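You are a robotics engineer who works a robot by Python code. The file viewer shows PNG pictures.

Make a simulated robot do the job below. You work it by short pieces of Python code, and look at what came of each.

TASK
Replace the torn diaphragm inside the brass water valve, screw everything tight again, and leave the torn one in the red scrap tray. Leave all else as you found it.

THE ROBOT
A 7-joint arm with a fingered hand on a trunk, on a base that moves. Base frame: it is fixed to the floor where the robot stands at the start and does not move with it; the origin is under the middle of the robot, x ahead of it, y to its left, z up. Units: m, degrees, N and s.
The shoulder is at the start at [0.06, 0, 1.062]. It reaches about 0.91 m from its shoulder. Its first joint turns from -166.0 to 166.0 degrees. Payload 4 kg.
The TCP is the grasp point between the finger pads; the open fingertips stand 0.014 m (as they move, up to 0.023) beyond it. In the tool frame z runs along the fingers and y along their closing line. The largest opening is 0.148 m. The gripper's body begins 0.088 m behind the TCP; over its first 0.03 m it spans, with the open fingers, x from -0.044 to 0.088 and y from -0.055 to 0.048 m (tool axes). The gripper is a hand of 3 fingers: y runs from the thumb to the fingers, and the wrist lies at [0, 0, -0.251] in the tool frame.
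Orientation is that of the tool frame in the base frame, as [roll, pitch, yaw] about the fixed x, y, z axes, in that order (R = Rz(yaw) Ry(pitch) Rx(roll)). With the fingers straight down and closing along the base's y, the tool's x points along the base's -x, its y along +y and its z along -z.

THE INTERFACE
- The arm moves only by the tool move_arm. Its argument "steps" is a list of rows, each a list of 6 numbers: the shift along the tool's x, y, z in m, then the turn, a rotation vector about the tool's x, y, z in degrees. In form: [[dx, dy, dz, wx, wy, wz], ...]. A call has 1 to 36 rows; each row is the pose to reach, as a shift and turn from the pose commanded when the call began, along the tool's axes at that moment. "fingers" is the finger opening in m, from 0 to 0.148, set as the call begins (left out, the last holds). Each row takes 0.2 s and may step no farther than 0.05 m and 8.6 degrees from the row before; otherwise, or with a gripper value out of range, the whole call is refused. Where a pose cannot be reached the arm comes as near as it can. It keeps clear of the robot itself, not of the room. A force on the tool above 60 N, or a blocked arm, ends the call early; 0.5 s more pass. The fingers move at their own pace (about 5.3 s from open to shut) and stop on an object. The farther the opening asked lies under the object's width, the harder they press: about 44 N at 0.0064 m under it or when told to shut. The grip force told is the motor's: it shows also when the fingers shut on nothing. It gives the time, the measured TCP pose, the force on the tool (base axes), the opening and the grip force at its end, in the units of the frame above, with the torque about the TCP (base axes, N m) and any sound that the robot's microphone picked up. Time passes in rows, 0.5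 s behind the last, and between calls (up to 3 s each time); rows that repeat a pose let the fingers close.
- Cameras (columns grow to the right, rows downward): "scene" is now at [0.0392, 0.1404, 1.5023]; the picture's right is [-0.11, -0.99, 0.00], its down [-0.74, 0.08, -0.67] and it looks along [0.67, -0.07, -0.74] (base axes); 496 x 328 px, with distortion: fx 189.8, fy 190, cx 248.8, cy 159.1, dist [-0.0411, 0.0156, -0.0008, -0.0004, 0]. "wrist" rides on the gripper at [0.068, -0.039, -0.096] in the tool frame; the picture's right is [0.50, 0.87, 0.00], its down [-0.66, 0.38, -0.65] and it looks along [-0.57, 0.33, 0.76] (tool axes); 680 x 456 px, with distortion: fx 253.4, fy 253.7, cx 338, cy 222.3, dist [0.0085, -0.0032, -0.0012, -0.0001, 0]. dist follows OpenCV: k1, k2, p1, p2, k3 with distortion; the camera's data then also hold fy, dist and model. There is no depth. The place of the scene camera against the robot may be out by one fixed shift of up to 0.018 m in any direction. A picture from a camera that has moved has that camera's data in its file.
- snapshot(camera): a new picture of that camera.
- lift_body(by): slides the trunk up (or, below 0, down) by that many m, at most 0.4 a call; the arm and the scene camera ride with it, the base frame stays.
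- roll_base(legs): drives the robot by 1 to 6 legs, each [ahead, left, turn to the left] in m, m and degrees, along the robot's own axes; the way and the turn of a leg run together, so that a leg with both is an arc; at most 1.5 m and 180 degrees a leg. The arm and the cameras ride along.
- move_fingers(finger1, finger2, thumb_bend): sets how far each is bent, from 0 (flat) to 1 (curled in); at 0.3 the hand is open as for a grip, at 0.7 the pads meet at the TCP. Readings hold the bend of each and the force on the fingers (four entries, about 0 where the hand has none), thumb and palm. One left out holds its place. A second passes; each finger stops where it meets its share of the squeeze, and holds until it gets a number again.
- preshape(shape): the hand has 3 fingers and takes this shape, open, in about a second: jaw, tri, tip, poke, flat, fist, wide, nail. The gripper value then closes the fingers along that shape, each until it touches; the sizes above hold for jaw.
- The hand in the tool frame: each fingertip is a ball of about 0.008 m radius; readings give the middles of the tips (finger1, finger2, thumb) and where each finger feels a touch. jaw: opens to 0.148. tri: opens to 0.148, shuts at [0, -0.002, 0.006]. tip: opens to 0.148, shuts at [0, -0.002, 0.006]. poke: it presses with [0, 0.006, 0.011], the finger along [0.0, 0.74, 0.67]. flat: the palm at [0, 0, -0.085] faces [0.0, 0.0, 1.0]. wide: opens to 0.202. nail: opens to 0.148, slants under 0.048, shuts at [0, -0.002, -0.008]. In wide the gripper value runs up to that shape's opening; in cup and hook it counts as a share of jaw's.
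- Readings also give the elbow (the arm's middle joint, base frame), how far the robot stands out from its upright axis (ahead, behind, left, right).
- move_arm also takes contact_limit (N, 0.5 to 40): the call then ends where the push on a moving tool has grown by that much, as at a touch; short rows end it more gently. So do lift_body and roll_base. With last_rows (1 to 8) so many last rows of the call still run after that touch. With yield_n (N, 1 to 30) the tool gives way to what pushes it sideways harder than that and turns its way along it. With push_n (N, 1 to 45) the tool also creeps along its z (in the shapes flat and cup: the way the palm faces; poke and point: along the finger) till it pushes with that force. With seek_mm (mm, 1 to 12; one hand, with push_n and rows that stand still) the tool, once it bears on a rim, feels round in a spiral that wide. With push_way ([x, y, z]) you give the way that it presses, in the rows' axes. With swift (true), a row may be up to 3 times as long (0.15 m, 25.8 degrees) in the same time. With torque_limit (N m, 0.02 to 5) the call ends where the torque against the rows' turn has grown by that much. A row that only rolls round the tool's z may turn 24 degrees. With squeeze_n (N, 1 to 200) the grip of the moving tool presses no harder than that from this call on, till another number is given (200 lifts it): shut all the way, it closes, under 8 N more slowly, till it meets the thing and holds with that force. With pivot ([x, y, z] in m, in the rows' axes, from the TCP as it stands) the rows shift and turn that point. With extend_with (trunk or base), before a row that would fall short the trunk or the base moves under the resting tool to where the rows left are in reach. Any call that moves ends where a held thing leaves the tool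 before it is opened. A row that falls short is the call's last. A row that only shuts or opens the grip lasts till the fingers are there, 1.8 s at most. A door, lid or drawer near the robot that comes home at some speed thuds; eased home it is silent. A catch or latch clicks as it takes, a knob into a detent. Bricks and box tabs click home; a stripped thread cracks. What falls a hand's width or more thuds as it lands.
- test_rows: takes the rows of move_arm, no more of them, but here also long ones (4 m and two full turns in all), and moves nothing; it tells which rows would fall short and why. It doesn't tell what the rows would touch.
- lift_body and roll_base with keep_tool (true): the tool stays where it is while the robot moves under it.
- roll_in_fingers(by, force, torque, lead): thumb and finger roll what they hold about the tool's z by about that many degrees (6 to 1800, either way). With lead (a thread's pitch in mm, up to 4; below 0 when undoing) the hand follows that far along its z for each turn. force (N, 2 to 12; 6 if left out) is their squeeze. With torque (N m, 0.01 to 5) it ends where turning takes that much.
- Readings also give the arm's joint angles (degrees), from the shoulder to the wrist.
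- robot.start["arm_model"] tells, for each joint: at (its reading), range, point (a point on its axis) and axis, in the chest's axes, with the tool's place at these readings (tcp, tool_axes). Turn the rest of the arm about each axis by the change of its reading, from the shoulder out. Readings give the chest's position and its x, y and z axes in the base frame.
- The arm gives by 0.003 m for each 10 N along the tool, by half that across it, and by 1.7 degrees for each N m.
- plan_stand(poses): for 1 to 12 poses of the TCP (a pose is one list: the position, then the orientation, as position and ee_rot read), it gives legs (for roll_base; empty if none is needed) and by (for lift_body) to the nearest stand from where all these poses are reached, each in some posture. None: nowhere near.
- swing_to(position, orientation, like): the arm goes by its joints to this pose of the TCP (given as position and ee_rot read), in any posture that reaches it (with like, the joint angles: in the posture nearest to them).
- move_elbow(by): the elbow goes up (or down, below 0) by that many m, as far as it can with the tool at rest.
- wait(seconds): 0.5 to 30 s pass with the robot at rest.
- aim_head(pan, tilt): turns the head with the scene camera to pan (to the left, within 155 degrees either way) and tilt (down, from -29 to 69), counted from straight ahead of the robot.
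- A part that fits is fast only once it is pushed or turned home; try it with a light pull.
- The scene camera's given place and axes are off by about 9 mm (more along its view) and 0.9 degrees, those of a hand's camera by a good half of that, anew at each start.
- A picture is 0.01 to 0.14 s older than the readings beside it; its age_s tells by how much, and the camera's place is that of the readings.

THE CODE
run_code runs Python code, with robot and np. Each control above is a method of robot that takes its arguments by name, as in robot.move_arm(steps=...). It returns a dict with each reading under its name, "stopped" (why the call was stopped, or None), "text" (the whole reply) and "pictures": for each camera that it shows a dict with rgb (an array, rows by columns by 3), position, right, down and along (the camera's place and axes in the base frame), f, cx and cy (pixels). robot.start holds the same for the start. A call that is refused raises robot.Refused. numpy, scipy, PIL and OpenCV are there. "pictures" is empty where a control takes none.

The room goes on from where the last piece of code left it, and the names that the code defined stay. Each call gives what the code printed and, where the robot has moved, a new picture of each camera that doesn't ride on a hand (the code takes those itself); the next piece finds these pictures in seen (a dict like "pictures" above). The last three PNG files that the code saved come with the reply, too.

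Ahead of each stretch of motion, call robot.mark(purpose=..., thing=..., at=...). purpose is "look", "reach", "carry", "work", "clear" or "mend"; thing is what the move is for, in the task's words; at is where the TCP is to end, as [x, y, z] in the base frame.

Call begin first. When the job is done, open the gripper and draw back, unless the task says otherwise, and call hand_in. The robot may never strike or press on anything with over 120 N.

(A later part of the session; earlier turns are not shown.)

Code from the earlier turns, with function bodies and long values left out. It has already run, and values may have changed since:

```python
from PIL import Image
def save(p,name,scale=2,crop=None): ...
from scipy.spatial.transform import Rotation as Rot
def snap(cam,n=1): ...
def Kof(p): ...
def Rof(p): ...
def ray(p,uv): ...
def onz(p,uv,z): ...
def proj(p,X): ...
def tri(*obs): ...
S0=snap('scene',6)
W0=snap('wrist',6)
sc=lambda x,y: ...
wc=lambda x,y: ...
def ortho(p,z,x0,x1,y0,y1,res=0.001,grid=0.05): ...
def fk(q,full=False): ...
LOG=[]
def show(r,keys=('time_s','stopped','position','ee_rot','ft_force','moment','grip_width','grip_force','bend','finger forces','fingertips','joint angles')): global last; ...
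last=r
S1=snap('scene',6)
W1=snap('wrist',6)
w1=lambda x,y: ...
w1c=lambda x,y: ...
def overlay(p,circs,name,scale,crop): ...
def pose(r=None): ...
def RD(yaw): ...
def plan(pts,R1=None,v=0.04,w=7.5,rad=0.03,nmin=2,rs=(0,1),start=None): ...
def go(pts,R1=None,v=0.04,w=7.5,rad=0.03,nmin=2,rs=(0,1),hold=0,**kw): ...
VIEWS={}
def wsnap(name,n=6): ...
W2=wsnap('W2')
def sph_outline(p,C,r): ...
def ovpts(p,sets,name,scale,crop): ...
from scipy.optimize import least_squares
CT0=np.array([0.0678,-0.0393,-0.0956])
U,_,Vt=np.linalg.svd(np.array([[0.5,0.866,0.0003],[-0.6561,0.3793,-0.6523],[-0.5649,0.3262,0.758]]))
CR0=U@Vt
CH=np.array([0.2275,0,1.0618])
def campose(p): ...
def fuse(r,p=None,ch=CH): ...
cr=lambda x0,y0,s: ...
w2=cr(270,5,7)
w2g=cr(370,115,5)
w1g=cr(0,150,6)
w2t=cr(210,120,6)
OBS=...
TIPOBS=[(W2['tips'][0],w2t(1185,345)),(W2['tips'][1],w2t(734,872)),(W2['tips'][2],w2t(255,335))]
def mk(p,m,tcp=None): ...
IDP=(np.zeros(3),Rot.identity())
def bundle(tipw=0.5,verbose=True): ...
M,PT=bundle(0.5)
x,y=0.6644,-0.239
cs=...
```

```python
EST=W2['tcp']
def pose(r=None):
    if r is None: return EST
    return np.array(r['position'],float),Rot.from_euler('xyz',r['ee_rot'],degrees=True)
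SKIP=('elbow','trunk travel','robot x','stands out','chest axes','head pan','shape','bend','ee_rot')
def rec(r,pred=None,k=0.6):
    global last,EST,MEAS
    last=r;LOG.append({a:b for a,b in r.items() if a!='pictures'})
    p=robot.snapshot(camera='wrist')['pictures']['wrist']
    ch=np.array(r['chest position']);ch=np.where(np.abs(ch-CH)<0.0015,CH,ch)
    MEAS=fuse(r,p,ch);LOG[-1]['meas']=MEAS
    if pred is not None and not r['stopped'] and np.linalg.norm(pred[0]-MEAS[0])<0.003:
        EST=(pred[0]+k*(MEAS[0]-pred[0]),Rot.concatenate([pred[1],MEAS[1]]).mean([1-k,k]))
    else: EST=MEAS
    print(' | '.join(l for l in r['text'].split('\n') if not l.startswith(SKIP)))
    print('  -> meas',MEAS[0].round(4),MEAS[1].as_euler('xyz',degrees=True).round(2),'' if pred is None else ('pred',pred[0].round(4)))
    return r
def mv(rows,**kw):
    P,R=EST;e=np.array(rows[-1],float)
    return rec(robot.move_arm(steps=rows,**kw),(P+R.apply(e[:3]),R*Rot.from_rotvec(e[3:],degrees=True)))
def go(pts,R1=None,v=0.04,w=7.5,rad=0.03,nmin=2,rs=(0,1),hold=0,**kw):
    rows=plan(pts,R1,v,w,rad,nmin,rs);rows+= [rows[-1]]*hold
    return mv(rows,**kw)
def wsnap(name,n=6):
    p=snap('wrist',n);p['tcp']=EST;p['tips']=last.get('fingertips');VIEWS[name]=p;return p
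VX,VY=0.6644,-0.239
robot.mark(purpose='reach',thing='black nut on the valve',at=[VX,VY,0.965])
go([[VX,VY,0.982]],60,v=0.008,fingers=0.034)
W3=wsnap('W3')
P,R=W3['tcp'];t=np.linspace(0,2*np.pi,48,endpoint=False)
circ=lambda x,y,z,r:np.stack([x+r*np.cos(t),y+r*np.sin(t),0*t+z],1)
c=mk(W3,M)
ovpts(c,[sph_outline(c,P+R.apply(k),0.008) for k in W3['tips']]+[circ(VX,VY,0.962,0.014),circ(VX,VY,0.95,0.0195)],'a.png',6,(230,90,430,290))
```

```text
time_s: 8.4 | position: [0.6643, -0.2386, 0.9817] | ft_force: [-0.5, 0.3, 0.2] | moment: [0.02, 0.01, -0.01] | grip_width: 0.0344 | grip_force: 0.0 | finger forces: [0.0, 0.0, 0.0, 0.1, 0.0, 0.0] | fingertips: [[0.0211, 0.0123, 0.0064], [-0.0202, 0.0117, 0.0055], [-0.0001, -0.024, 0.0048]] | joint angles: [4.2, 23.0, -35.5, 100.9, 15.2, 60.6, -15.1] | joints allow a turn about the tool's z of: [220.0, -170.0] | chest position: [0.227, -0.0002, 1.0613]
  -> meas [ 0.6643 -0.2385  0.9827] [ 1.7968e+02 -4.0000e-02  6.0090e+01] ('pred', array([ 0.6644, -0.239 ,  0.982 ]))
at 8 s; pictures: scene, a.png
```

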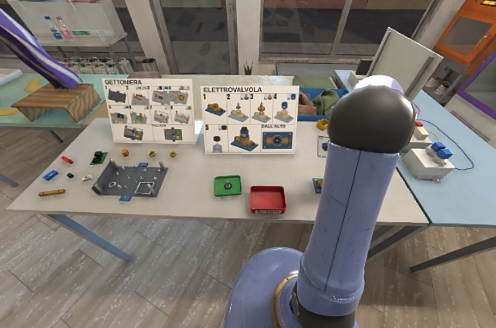

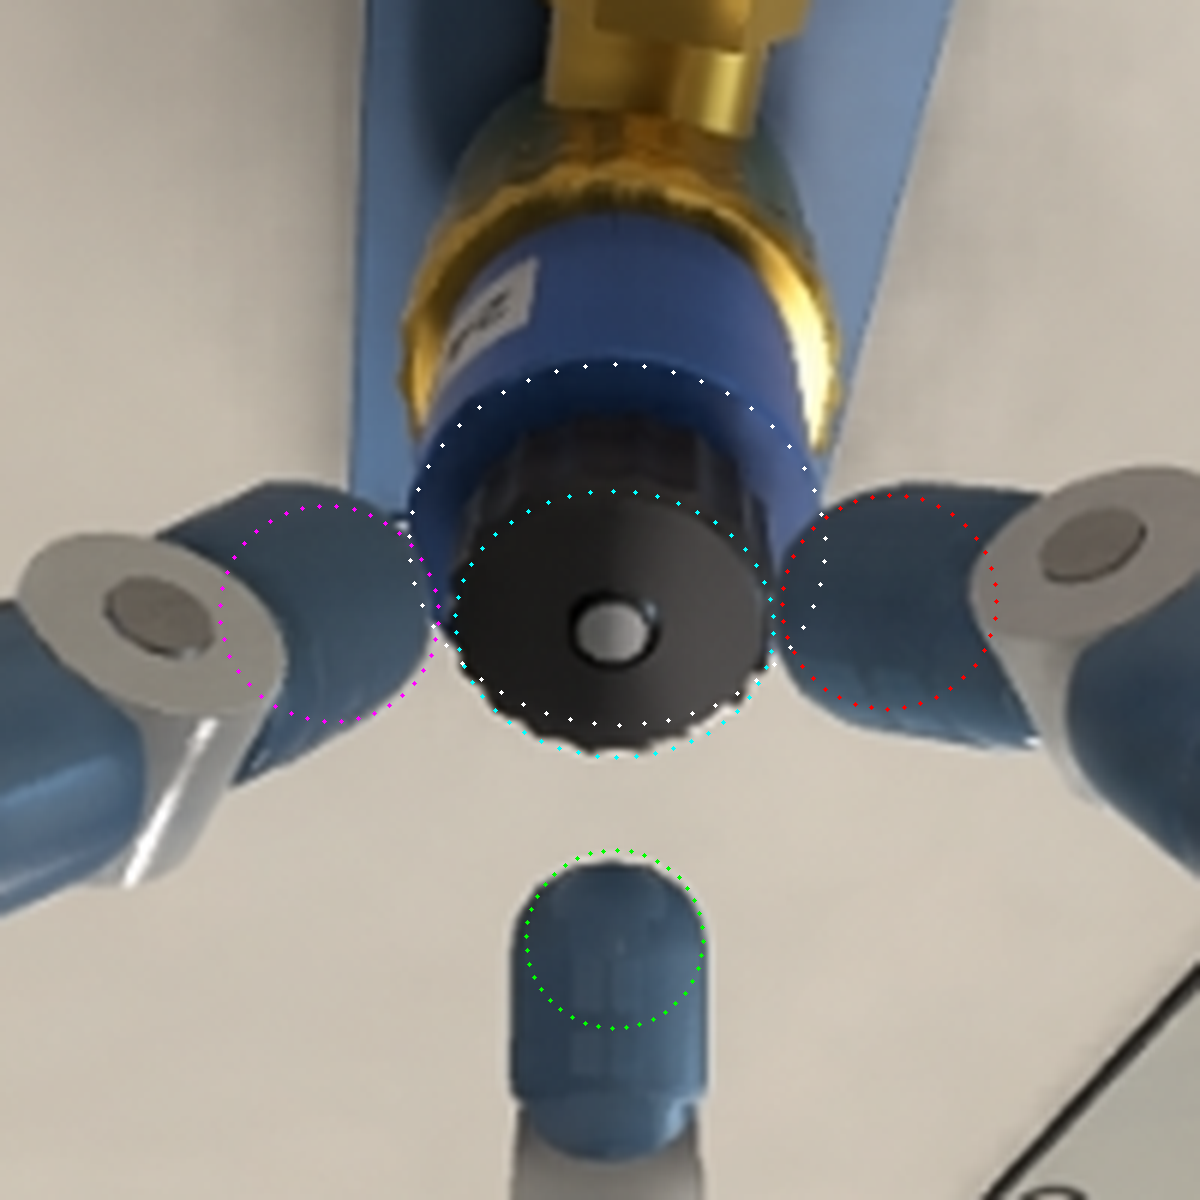

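```python
np.set_printoptions(suppress=True)
go([[VX,VY,0.958]],60,v=0.0015,contact_limit=2)
```

```text
time_s: 12.8 | position: [0.6635, -0.2384, 0.9595] | ft_force: [1.0, 0.0, 0.5] | moment: [0.01, -0.01, 0.0] | grip_width: 0.033 | grip_force: 0.0 | finger forces: [0.7, 0.3, 0.0, 0.0, 0.1, 0.0] | fingertips: [[0.0218, 0.0128, 0.0061], [-0.0219, 0.0134, 0.0065], [-0.0005, -0.0256, 0.0061]] | touch: [[0.0171, 0.0118, 0.0115], [-0.0168, 0.0086, 0.0111], -] | joint angles: [5.0, 24.8, -34.5, 102.9, 16.6, 57.0, -16.2] | joints allow a turn about the tool's z of: [220.0, -170.0] | chest position: [0.2271, -0.0002, 1.0613] | stopped in row 20: the force on the tool changed by as much as was asked; the commanded pose now lies on the row's line, as far along as the tool got
  -> meas [ 0.6642 -0.2384  0.9593] [179.64  -0.07  60.13] ('pred', array([ 0.6644, -0.239 ,  0.958 ]))
at 13 s; pictures: scene
```

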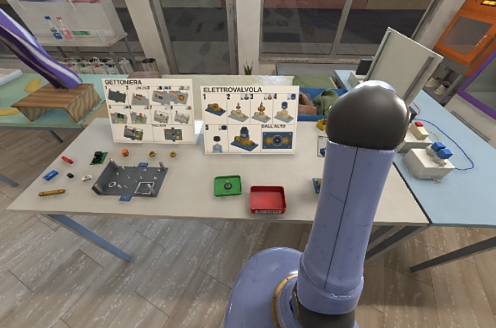

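```python
robot.mark(purpose='work',thing='black nut on the valve',at=[VX,VY,0.9635])
go([[VX+0.0002,VY,0.9635]],60,v=0.003)
W4=wsnap('W4')
rec(robot.roll_in_fingers(by=-180,force=10,torque=1.0,lead=-1.5))
W5=wsnap('W5')
def pair(ps,name,crop=(240,90,420,280),s=4):
    Image.fromarray(np.hstack([np.array(Image.fromarray(p['rgb'][crop[1]:crop[3],crop[0]:crop[2]]).resize(((crop[2]-crop[0])*s,(crop[3]-crop[1])*s),Image.LANCZOS)) for p in ps])).save(name)
pair([W4,W5],'a.png')
```

```text
time_s: 13.7 | position: [0.6647, -0.2388, 0.9625] | ft_force: [-0.7, -0.4, -0.1] | moment: [0.0, 0.03, 0.0] | grip_width: 0.0345 | grip_force: 0.0 | finger forces: [0.0, 0.0, 0.0, 0.0, 0.1, 0.0] | fingertips: [[0.0218, 0.0128, 0.0061], [-0.0219, 0.0134, 0.0065], [0.0, -0.0253, 0.0064]] | joint angles: [5.4, 25.1, -34.4, 101.7, 16.6, 58.7, -16.3] | joints allow a turn about the tool's z of: [220.0, -170.0] | chest position: [0.2271, -0.0001, 1.0613]
  -> meas [ 0.6648 -0.239   0.9633] [-179.69   -0.25   60.11] ('pred', array([ 0.6646, -0.239 ,  0.9635]))
time_s: 32.7 | position: [0.6648, -0.2384, 0.9626] | ft_force: [0.1, 0.0, 0.2] | mean force: [-0.34, 0.4, -0.32] | moment: [-0.02, -0.01, -0.01] | grip_width: 0.0354 | grip_force: 0.1 | finger forces: [0.0, 0.1, 0.1, 0.1, 0.0, 0.0] | fingertips: [[0.0218, 0.0128, 0.0061], [-0.0219, 0.0134, 0.0065], [0.0, -0.0253, 0.0064]] | joint angles: [9.8, 23.8, -28.5, 101.8, 13.5, 58.0, -14.0] | chest position: [0.2271, -0.0002, 1.0613] | fingers rolled: -180.0 | strokes: 3
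  -> meas [ 0.6655 -0.2384  0.9635] [-179.72   -0.28   60.43]
at 33 s; pictures: scene, a.png
```

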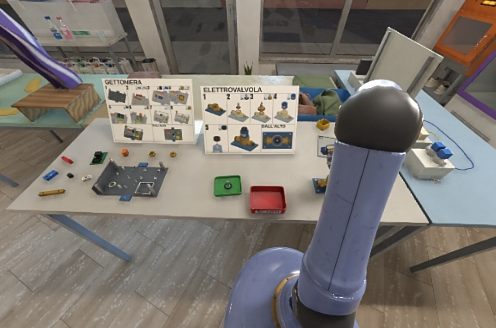

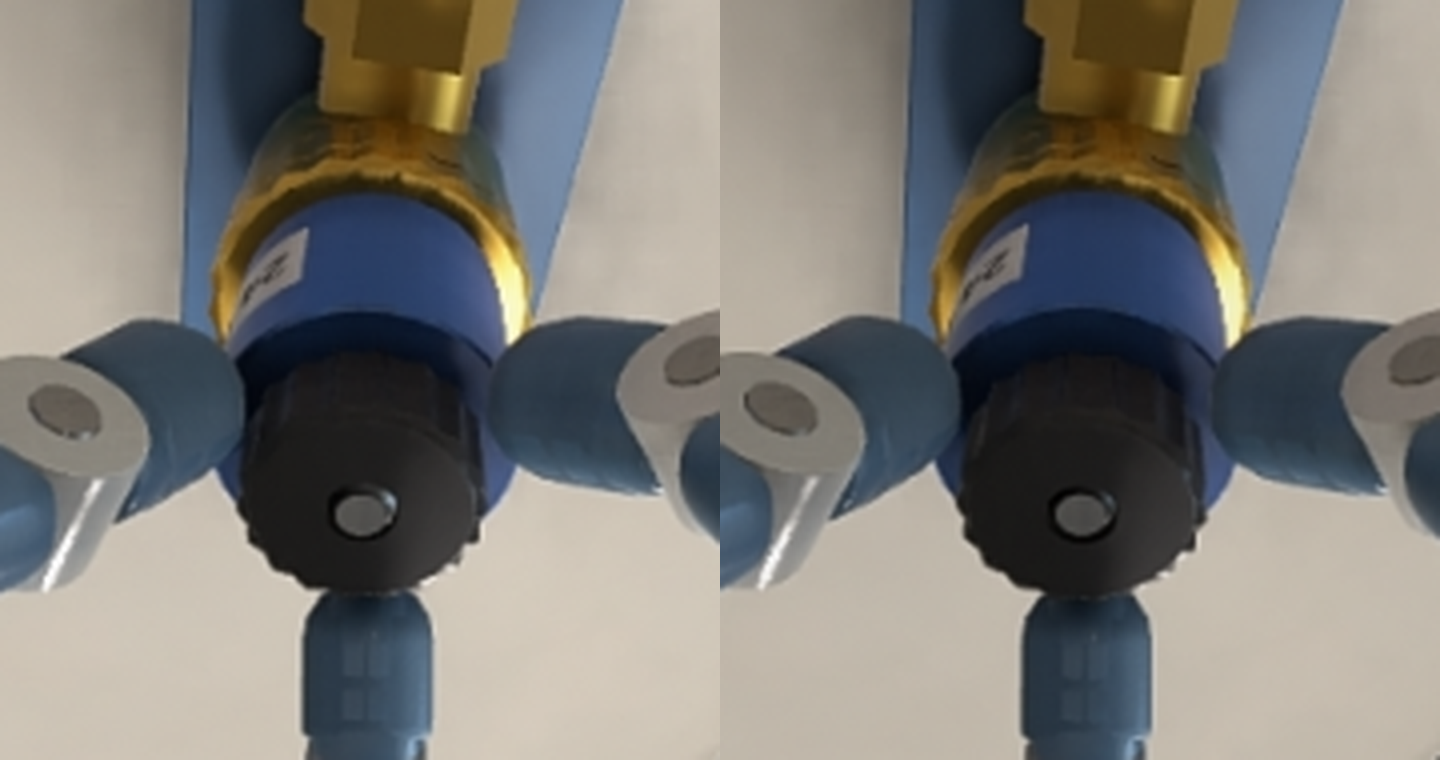

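```python
rec(robot.roll_in_fingers(by=-720,force=6,lead=-1.5))
W6=wsnap('W6')
pair([W5,W6],'a.png')
```

```text
time_s: 98.1 | position: [0.6626, -0.2397, 0.9649] | ft_force: [0.0, -0.5, 0.1] | mean force: [-0.3, 0.09, -0.21] | moment: [0.02, 0.0, -0.02] | grip_width: 0.0356 | grip_force: 0.2 | finger forces: [0.0, 0.0, 0.0, 0.0, 0.1, 0.1] | fingertips: [[0.0233, 0.0139, 0.0061], [-0.0229, 0.0131, 0.0059], [0.0002, -0.0257, 0.006]] | joint angles: [24.5, 21.7, -10.3, 101.6, 5.1, 57.5, -45.0] | chest position: [0.2271, -0.0002, 1.0613] | fingers rolled: -579.0 | strokes: 9
  -> meas [ 0.6633 -0.2399  0.9657] [179.92  -0.62  98.19]
at 98 s; pictures: scene, a.png
```

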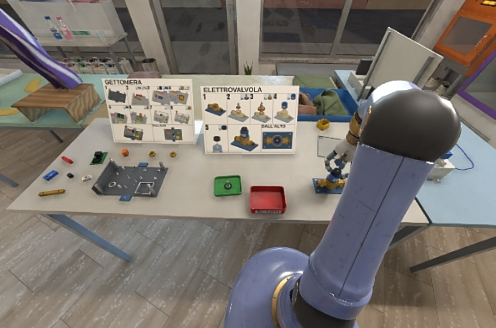

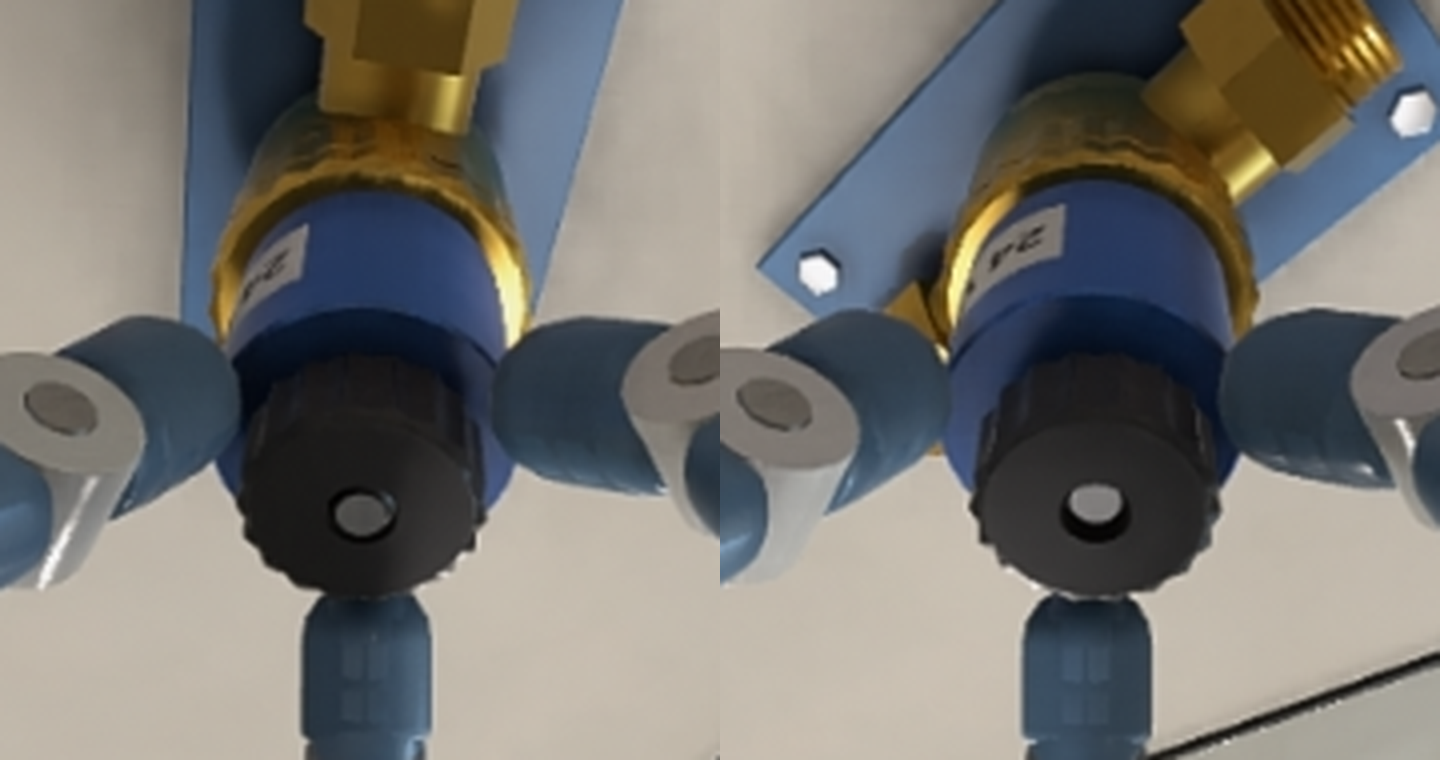

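```python
print(last['text']);print(last['stopped'],list(last))
c=mk(W6,M)
ovpts(c,[circ(VX,VY,0.964,0.014),circ(VX,VY,0.964,0.004),circ(VX,VY,0.9605,0.003),circ(VX,VY,0.9485,0.0195),circ(VX,VY,0.915,0.0195)],'a.png',6,(230,90,430,290))
```

```text
time_s: 98.1
position: [0.6626, -0.2397, 0.9649]
ee_rot: [179.9, -0.6, 98.2]
ft_force: [0.0, -0.5, 0.1]
mean force: [-0.3, 0.09, -0.21]
moment: [0.02, 0.0, -0.02]
grip_width: 0.0356
grip_force: 0.2
shape: tip
bend: [0.6, 0.6, 0.61]
finger forces: [0.0, 0.0, 0.0, 0.0, 0.1, 0.1]
fingertips: [[0.0233, 0.0139, 0.0061], [-0.0229, 0.0131, 0.0059], [0.0002, -0.0257, 0.006]]
joint angles: [24.5, 21.7, -10.3, 101.6, 5.1, 57.5, -45.0]
elbow: [0.4286, -0.0714, 1.3618]
trunk travel left (down, up): [-0.497, 0.093]
robot x, y, heading: [0.2268, 0.0009, -0.0]
stands out: [0.492, 0.324, 0.327, 0.298]
chest position: [0.2271, -0.0002, 1.0613]
chest axes: [[1.0, 0.0, -0.0001], [0.0, 1.0, 0.0], [0.0001, 0.0, 1.0]]
head pan, tilt: [-6.1, 47.7]
fingers rolled: -579.0
strokes: 9
None ['stopped', 'text', 'time_s', 'position', 'ee_rot', 'ft_force', 'mean force', 'moment', 'grip_width', 'grip_force', 'shape', 'bend', 'finger forces', 'fingertips', 'joint angles', 'elbow', 'trunk travel left (down, up)', 'robot x, y, heading', 'stands out', 'chest position', 'chest axes', 'head pan, tilt', 'fingers rolled', 'strokes', 'pictures']
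at 98 s; pictures: a.png
```

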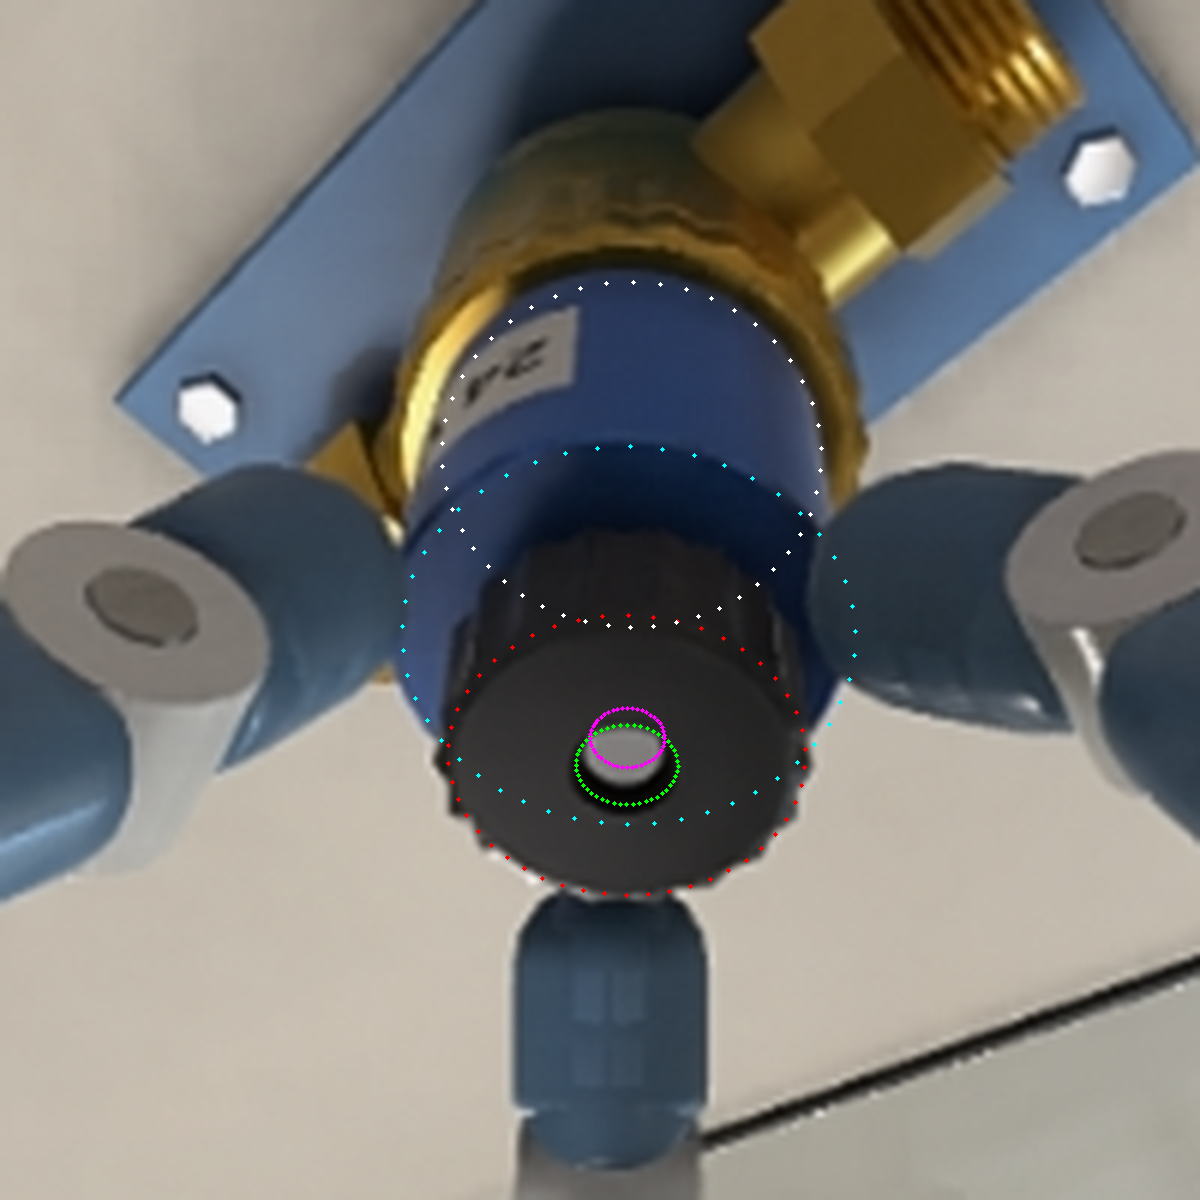

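```python
def ease(n,a=2):
    k=np.arange(n)+.5;vel=np.minimum(1,np.minimum(k,n-k)/min(a,n/2));return np.cumsum(vel)/vel.sum()
def yaw_now(): return EST[1].as_euler('xyz',degrees=True)[2]
def rollrows(deg,target=None,w=23,level=False):
    P,R=EST
    n=2
    while np.diff(np.r_[0,ease(n)]).max()*abs(deg)>w: n+=1
    d=np.zeros(3) if target is None else R.inv().apply(np.array(target)-P)
    return [[*(u*d),0,0,u*deg] for u in ease(n)]
robot.mark(purpose='work',thing='black nut on the valve',at=[VX,VY,0.967])
# level and centre on the first part of the back swing
rows=plan([[VX,VY,0.9668]],yaw_now()-8,nmin=1,w=8.4)
e=np.array(rows[-1]);Re=Rot.from_rotvec(e[3:],degrees=True)
for a in list(np.arange(1,8)*22.)+[172,180]:
    rv=(Re*Rot.from_rotvec([0,0,a],degrees=True)).as_rotvec(degrees=True)
    rows.append([*e[:3],*rv])
print(np.round(rows,4))
try: mv(rows)
except robot.Refused as ex: print('refused',ex)
```

```text
[[   0.0007    0.0012   -0.0011    0.0396   -0.6269    7.9995]
 [   0.0007    0.0012   -0.0011   -0.0816   -0.6296   29.9992]
 [   0.0007    0.0012   -0.0011   -0.205    -0.6165   51.999 ]
 [   0.0007    0.0012   -0.0011   -0.3305   -0.5868   73.9988]
 [   0.0007    0.0012   -0.0011   -0.4584   -0.5389   95.9985]
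 [   0.0007    0.0012   -0.0011   -0.5891   -0.4705  117.9982]
 [   0.0007    0.0012   -0.0011   -0.723    -0.3782  139.9978]
 [   0.0007    0.0012   -0.0011   -0.8608   -0.2568  161.9973]
 [   0.0007    0.0012   -0.0011   -0.9772   -0.1306  179.9969]
 [   0.0007    0.0012   -0.0011    0.9425    0.0595 -171.998 ]]
time_s: 100.5 | position: [0.6639, -0.2378, 0.9649] | ft_force: [-0.2, 0.4, -0.4] | moment: [0.01, 0.0, -0.04] | grip_width: 0.0357 | grip_force: 0.0 | finger forces: [0.1, 0.1, 0.0, 0.0, 0.1, 0.0] | fingertips: [[0.0233, 0.0139, 0.0061], [-0.0229, 0.0131, 0.0059], [0.0002, -0.0257, 0.006]] | joint angles: [-4.2, 28.1, -47.6, 101.9, 24.0, 60.5, 127.7] | joints allow a turn about the tool's z of: [70.0, -330.0] | chest position: [0.2271, -0.0002, 1.0613]
  -> meas [ 0.6653 -0.2382  0.9662] [-179.67    0.27  -89.81] ('pred', array([ 0.6644, -0.239 ,  0.9668]))
at 100 s; pictures: scene
```

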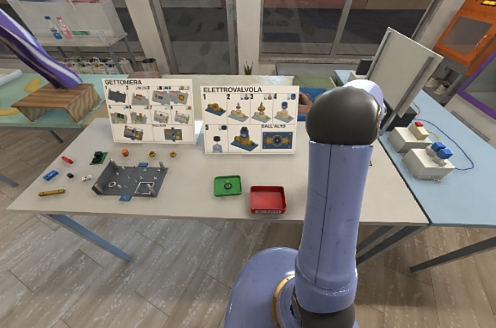

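```python
W7=wsnap('W7')
def undo(deg,pitch,sq=10,pull=0.0012,pre=1,w=23,**kw):
    rows=[[0]*6]*pre
    rr=rollrows(-deg,w=w)
    for i,r in enumerate(rr):
        r[2]=r[5]/360*pitch/1000-pull*np.clip((i+1-(len(rr)-3))/3,0,1)
    rows=rows+rr+[rr[-1]]*2
    return mv(rows,fingers=0,squeeze_n=sq,**kw)
try: undo(300,1.45)
except robot.Refused as ex: print('refused',ex)
W8=wsnap('W8')
pair([W7,W8],'a.png')
```

```text
time_s: 105.0 | position: [0.6657, -0.2385, 0.9689] | ft_force: [0.4, 0.3, -0.4] | mean force: [-0.06, 0.81, 0.46] | moment: [-0.01, 0.01, -0.01] | grip_width: 0.0252 | grip_force: 9.8 | finger forces: [9.4, 8.9, 0.0, 0.1, 8.6, 0.1] | fingertips: [[0.0174, 0.0082, 0.0062], [-0.0173, 0.0102, 0.006], [0.0005, -0.0203, 0.0063]] | touch: [[0.0137, 0.006, 0.0057], [-0.0114, 0.0085, 0.0068], [-0.0003, -0.0144, 0.0056]] | joint angles: [41.8, 21.4, 11.9, 101.4, -5.3, 57.7, -148.4] | joints allow a turn about the tool's z of: [360.0, -30.0] | chest position: [0.2271, -0.0002, 1.0613]
  -> meas [ 0.6652 -0.239   0.9694] [ 179.98   -0.15 -149.42] ('pred', array([ 0.6649, -0.2385,  0.9689]))
at 105 s; pictures: scene, a.png
```

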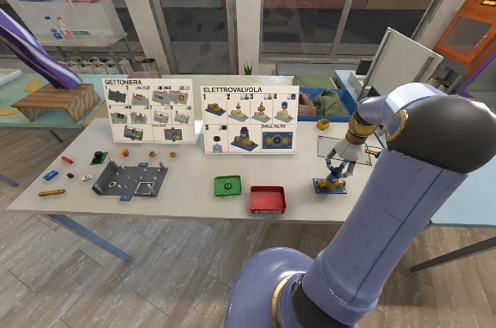

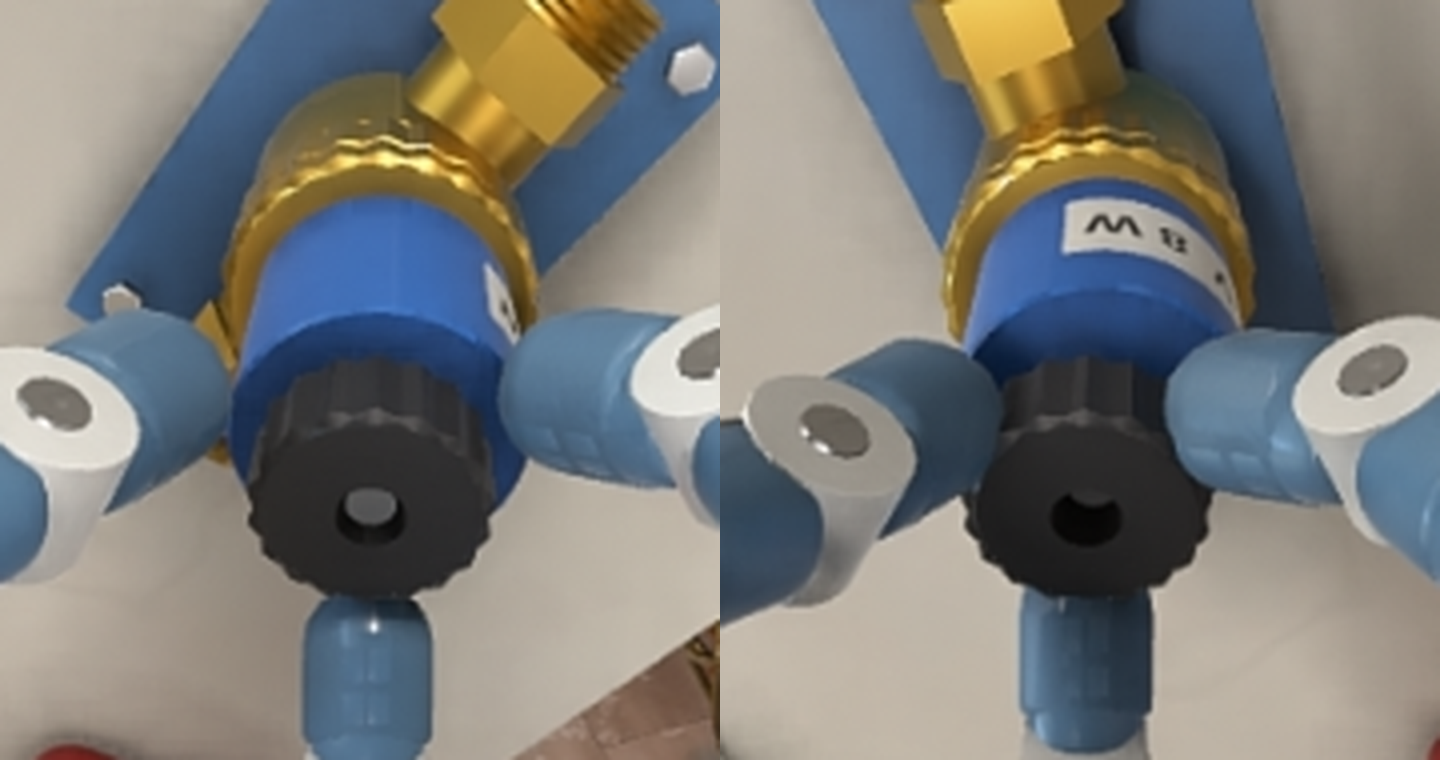

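```python
NUT=np.array([0.57,-0.37])
robot.mark(purpose='carry',thing='black nut',at=[*NUT,0.876])
P=EST[0]
go([[P[0],P[1],0.985]],None,v=0.005,contact_limit=5)
W9=wsnap('W9')
pair([W8,W9],'a.png')
```

```text
time_s: 106.7 | position: [0.6651, -0.2387, 0.985] | ft_force: [0.6, -0.6, -0.5] | moment: [0.0, 0.01, -0.02] | grip_width: 0.0252 | grip_force: 10.4 | finger forces: [8.3, 9.2, 0.0, 0.1, 8.4, 0.0] | fingertips: [[0.0179, 0.0106, 0.0065], [-0.0177, 0.009, 0.0061], [0.0005, -0.0203, 0.0063]] | touch: [[0.0129, 0.0073, 0.0061], [-0.0136, 0.0075, 0.0065], [0.0, -0.014, 0.0059]] | joint angles: [41.8, 20.3, 12.0, 100.1, -4.9, 60.2, -148.5] | joints allow a turn about the tool's z of: [360.0, -30.0] | chest position: [0.2271, -0.0002, 1.0613]
  -> meas [ 0.6657 -0.2381  0.9851] [-179.99   -0.15 -149.57] ('pred', array([ 0.6651, -0.2388,  0.985 ]))
at 107 s; pictures: scene, a.png
```

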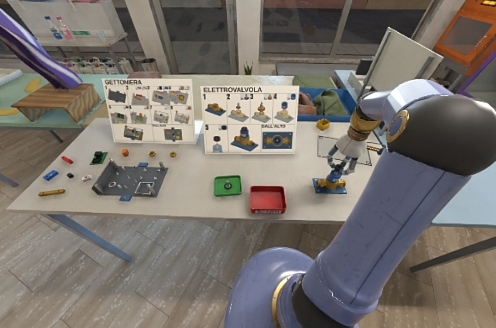

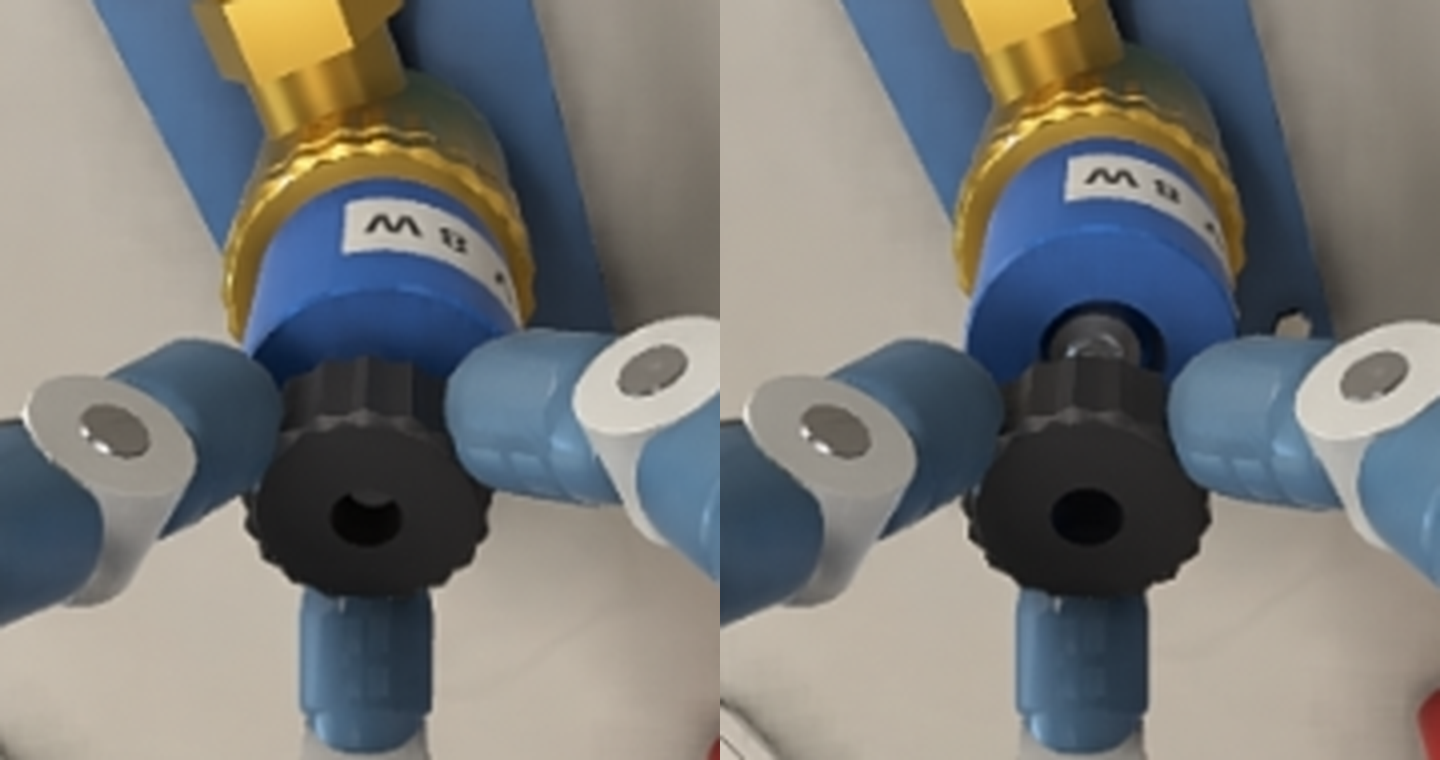

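```python
go([[VX-0.01,VY-0.015,0.997],[*NUT,0.985],[*NUT,0.886]],140,rad=0.05,w=8.3)
go([[*NUT,0.871]],140,v=0.0015,contact_limit=2)
W10=wsnap('W10');pair([W9,W10],'a.png')
```

```text
time_s: 109.6 | position: [0.5683, -0.3694, 0.8851] | ft_force: [-0.1, 0.3, -0.1] | moment: [-0.02, -0.01, 0.02] | grip_width: 0.0253 | grip_force: 9.9 | finger forces: [8.8, 8.9, 0.0, 0.0, 9.0, 0.0] | fingertips: [[0.0182, 0.0092, 0.0058], [-0.0171, 0.0085, 0.0054], [0.0005, -0.0203, 0.0063]] | touch: [[0.0129, 0.0069, 0.0054], [-0.0128, 0.0072, 0.0046], [0.0002, -0.0143, 0.0061]] | joint angles: [48.6, 30.9, -5.3, 102.4, 3.9, 46.8, -105.6] | joints allow a turn about the tool's z of: [320.0, -120.0] | chest position: [0.227, -0.0003, 1.0613]
  -> meas [ 0.5692 -0.3696  0.887 ] [179.88   0.05 139.84] ('pred', array([ 0.57 , -0.37 ,  0.886]))
time_s: 112.2 | position: [0.5698, -0.3695, 0.875] | ft_force: [0.2, 0.8, -0.2] | moment: [0.0, 0.03, -0.01] | grip_width: 0.0254 | grip_force: 6.7 | finger forces: [6.6, 6.4, 0.0, 0.0, 7.0, 0.1] | fingertips: [[0.0181, 0.0095, 0.0063], [-0.0173, 0.0097, 0.0049], [0.0005, -0.0203, 0.0063]] | touch: [[0.0132, 0.007, 0.006], [-0.0132, 0.0073, 0.0053], [-0.0005, -0.0135, 0.0056]] | joint angles: [48.7, 32.2, -5.1, 102.7, 4.0, 45.3, -105.8] | joints allow a turn about the tool's z of: [320.0, -120.0] | chest position: [0.2271, -0.0002, 1.0613] | stopped in row 10: the force on the tool changed by as much as was asked; the commanded pose now lies on the row's line, as far along as the tool got
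  -> meas [ 0.5697 -0.369   0.875 ] [179.86  -0.   139.93] ('pred', array([ 0.57 , -0.37 ,  0.871]))
at 112 s; pictures: scene, a.png
```

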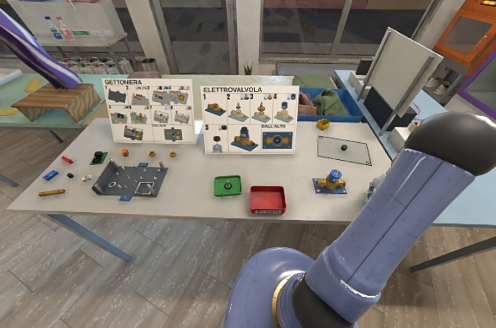

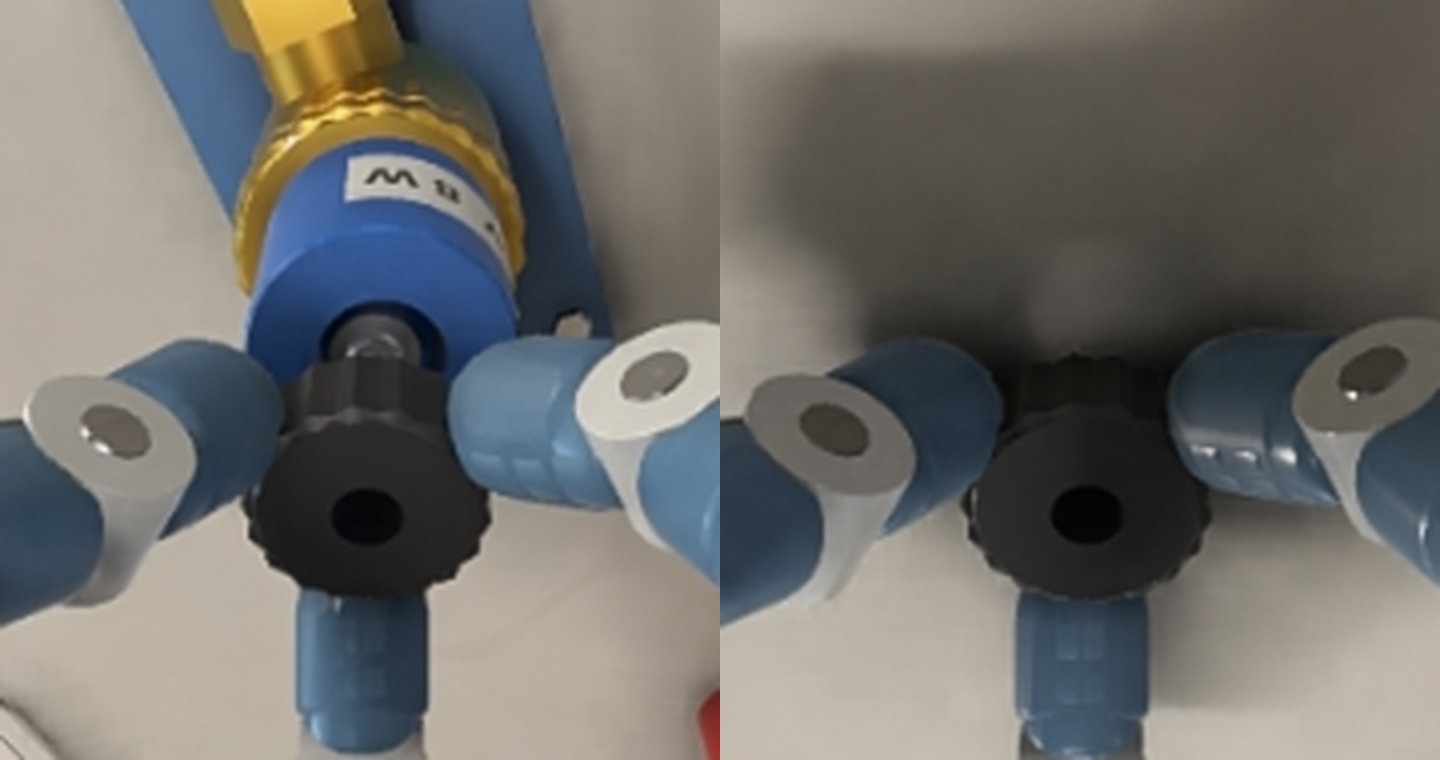

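```python
NUTP=EST[0].copy()
def leave(pts,R1=None,fingers=0.055,v=0.04,w=8.3,rad=0.04,rs=(0.08,1),**kw):
    rows=[[0,0,-0.0001,0,0,0],[0,0,-0.0006,0,0,0]]+plan(pts,R1,v,w,rad,2,rs)
    return mv(rows,fingers=fingers,**kw)
robot.mark(purpose='reach',thing='blue coil',at=[VX,VY,0.942])
leave([[*NUT,0.99],[VX-0.01,VY-0.015,1.003],[VX,VY,0.98]],65)
W11=wsnap('W11');c=mk(W11,M)
ovpts(c,[circ(VX,VY,0.961,0.003),circ(VX,VY,0.9485,0.009),circ(VX,VY,0.9485,0.0195),circ(VX,VY,0.915,0.0195)],'a.png',6,(230,70,430,270))
save(W11,'b.png',2)
```

```text
time_s: 116.7 | position: [0.6648, -0.2406, 0.9799] | ft_force: [0.5, 0.5, -0.2] | moment: [-0.01, 0.0, 0.05] | grip_width: 0.0547 | grip_force: 0.0 | finger forces: [0.0, 0.1, 0.0, 0.0, 0.1, 0.0] | fingertips: [[0.031, 0.0171, 0.006], [-0.0307, 0.0176, 0.0062], [0.0, -0.0356, 0.0054]] | joint angles: [20.0, 20.7, -15.2, 100.7, 5.9, 59.1, -12.1] | joints allow a turn about the tool's z of: [230.0, -170.0] | chest position: [0.2273, -0.0003, 1.0613]
  -> meas [ 0.6651 -0.2403  0.9806] [179.75   0.32  64.82] ('pred', array([ 0.6644, -0.239 ,  0.98  ]))
at 117 s; pictures: scene, a.png, b.png
```

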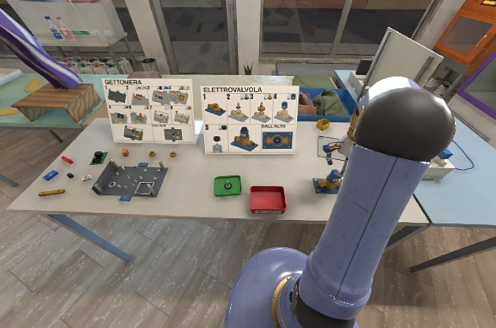

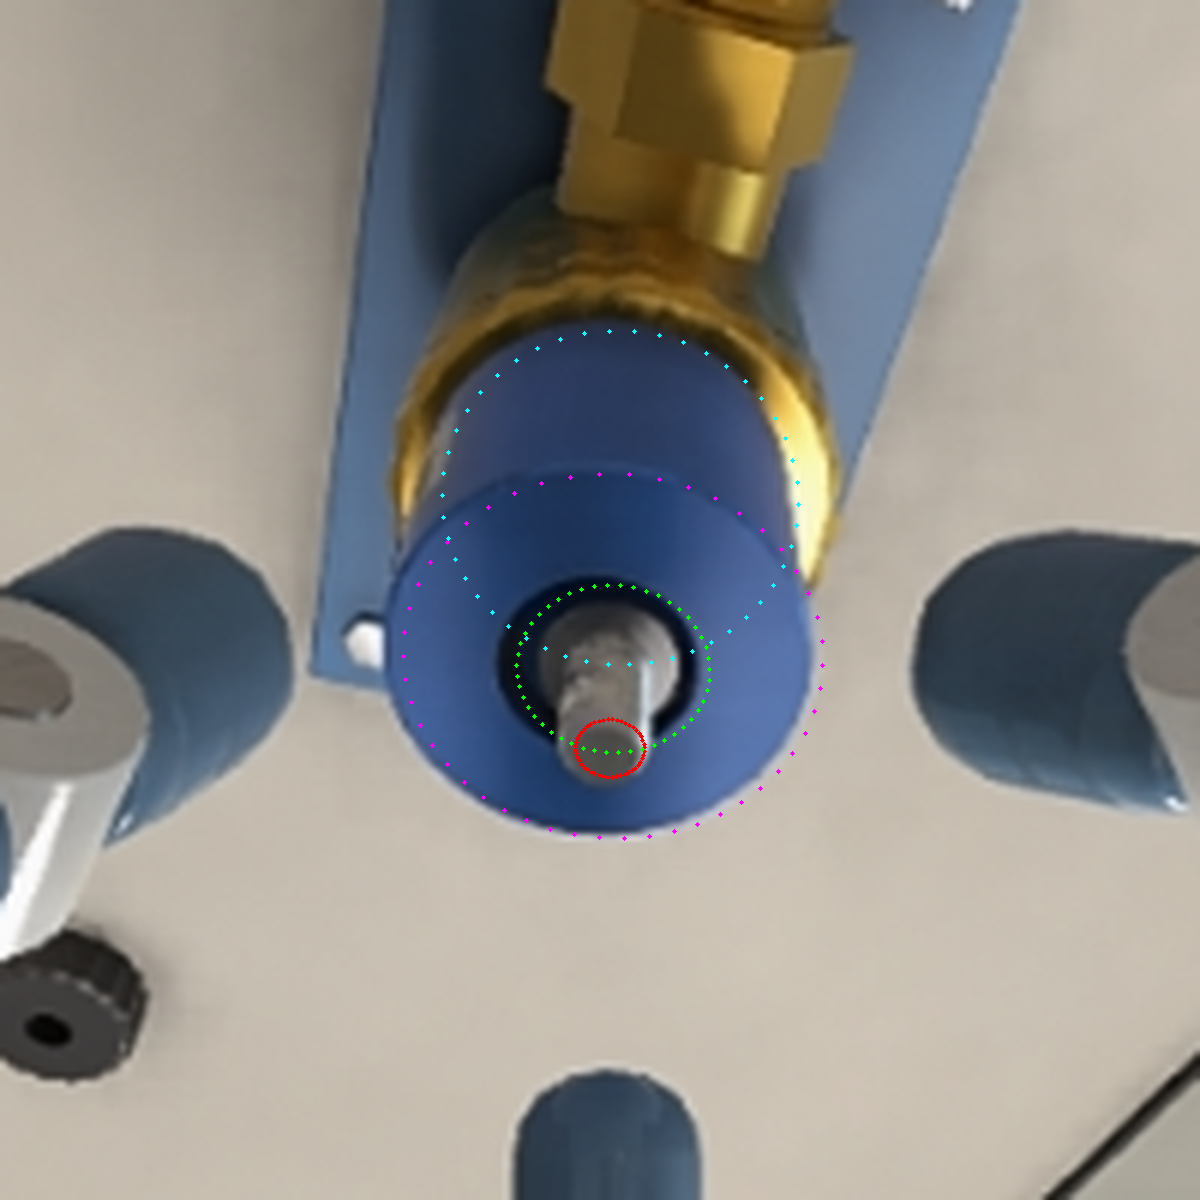

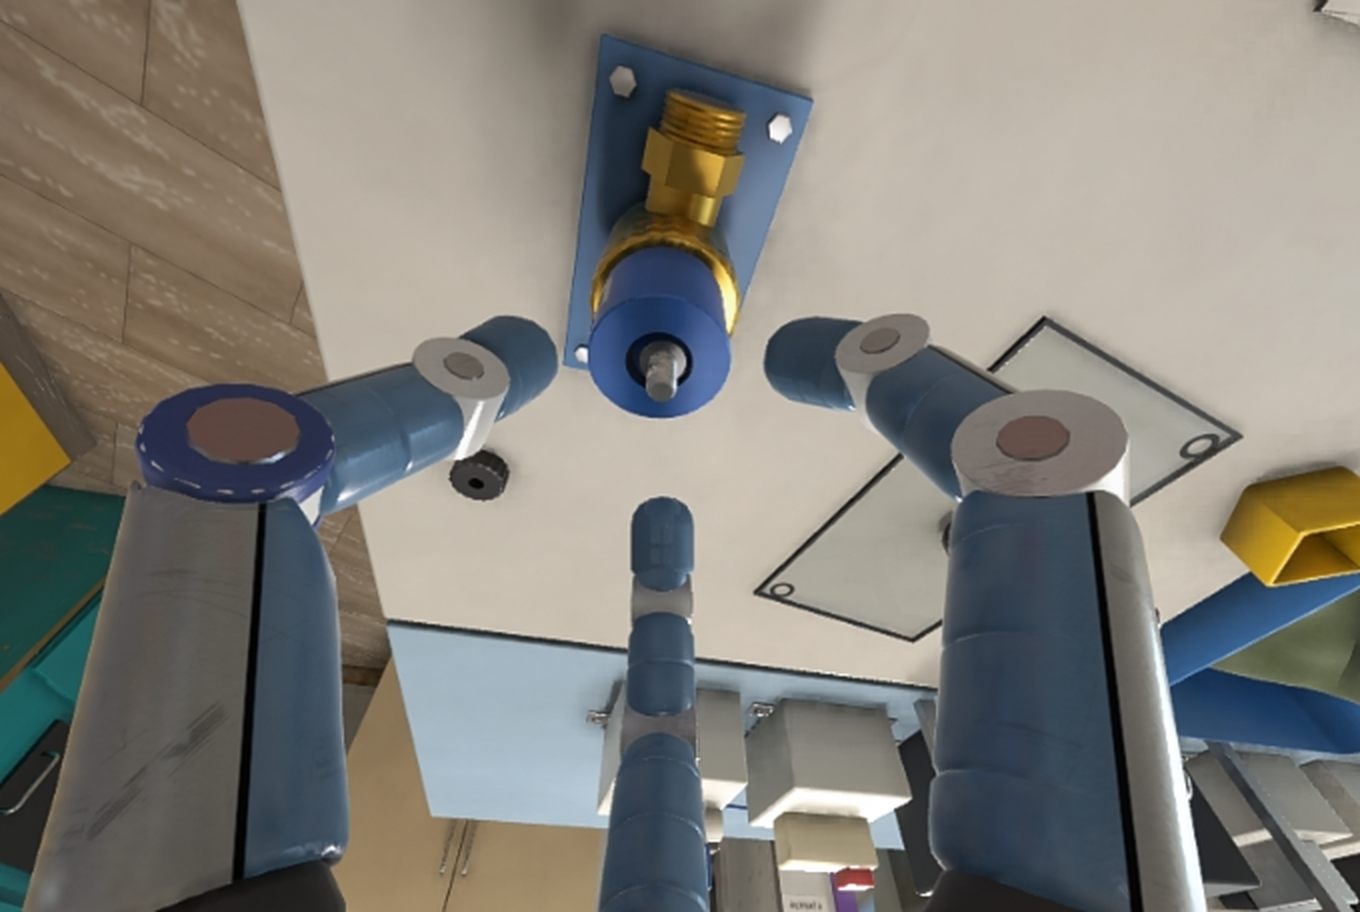

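```python
COIL=np.array([0.675,-0.41])
go([[VX,VY,0.942]],60,v=0.012,fingers=0.048)
mv([[0]*6]*2,fingers=0,squeeze_n=10)
W12=wsnap('W12')
robot.mark(purpose='carry',thing='blue coil',at=[*COIL,0.888])
if 0.033<last['grip_width']<0.043:
    go([[VX,VY,0.995]],60,v=0.012,contact_limit=8)
W13=wsnap('W13');pair([W12,W13],'a.png',(240,90,420,300))
```

```text
time_s: 118.1 | position: [0.6644, -0.2383, 0.9416] | ft_force: [-0.1, -0.2, 0.2] | moment: [0.01, 0.01, -0.02] | grip_width: 0.0481 | grip_force: 0.0 | finger forces: [0.0, 0.0, 0.0, 0.0, 0.0, 0.0] | fingertips: [[0.0273, 0.0161, 0.0058], [-0.0267, 0.0162, 0.0053], [-0.0003, -0.0322, 0.006]] | joint angles: [20.0, 23.9, -15.5, 103.6, 7.8, 53.7, -9.0] | joints allow a turn about the tool's z of: [220.0, -220.0] | chest position: [0.2271, -0.0002, 1.0613]
  -> meas [ 0.6646 -0.2385  0.9417] [-179.85   -0.05   60.09] ('pred', array([ 0.6644, -0.239 ,  0.942 ]))
time_s: 119.7 | position: [0.6645, -0.2383, 0.9411] | ft_force: [0.4, 0.5, 0.8] | mean force: [0.28, 0.25, 0.31] | moment: [0.01, -0.02, 0.02] | grip_width: 0.0346 | grip_force: 7.3 | finger forces: [6.8, 6.3, 0.1, 0.0, 6.5, 0.0] | fingertips: [[0.0208, 0.0126, 0.0055], [-0.0207, 0.0122, 0.0055], [-0.0002, -0.0263, 0.007]] | touch: [[0.0159, 0.0102, 0.0063], [-0.0161, 0.009, 0.0047], [-0.0002, -0.0204, 0.0064]] | joint angles: [20.0, 24.0, -15.5, 103.6, 7.8, 53.7, -9.0] | joints allow a turn about the tool's z of: [220.0, -220.0] | chest position: [0.2271, -0.0002, 1.0613]
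  -> meas [ 0.6646 -0.2385  0.9412] [-179.81   -0.04   60.17] ('pred', array([ 0.6645, -0.2387,  0.9418]))
time_s: 122.6 | position: [0.6641, -0.2392, 0.9958] | ft_force: [0.3, -0.4, -1.7] | moment: [0.04, 0.0, 0.0] | grip_width: 0.0346 | grip_force: 9.8 | finger forces: [9.6, 9.0, 0.1, 0.1, 8.8, 0.0] | fingertips: [[0.0208, 0.0126, 0.0055], [-0.0212, 0.0133, 0.0044], [0.0, -0.0251, 0.0062]] | touch: [[0.0171, 0.0103, 0.0061], [-0.0165, 0.0096, 0.0043], [-0.0003, -0.0209, 0.0057]] | joint angles: [19.4, 19.8, -16.1, 99.2, 6.2, 62.0, -7.8] | joints allow a turn about the tool's z of: [220.0, -180.0] | chest position: [0.227, -0.0002, 1.0613]
  -> meas [ 0.6642 -0.2392  0.9957] [-179.83   -0.07   60.24] ('pred', array([ 0.6644, -0.239 ,  0.995 ]))
at 123 s; pictures: scene, a.png
```

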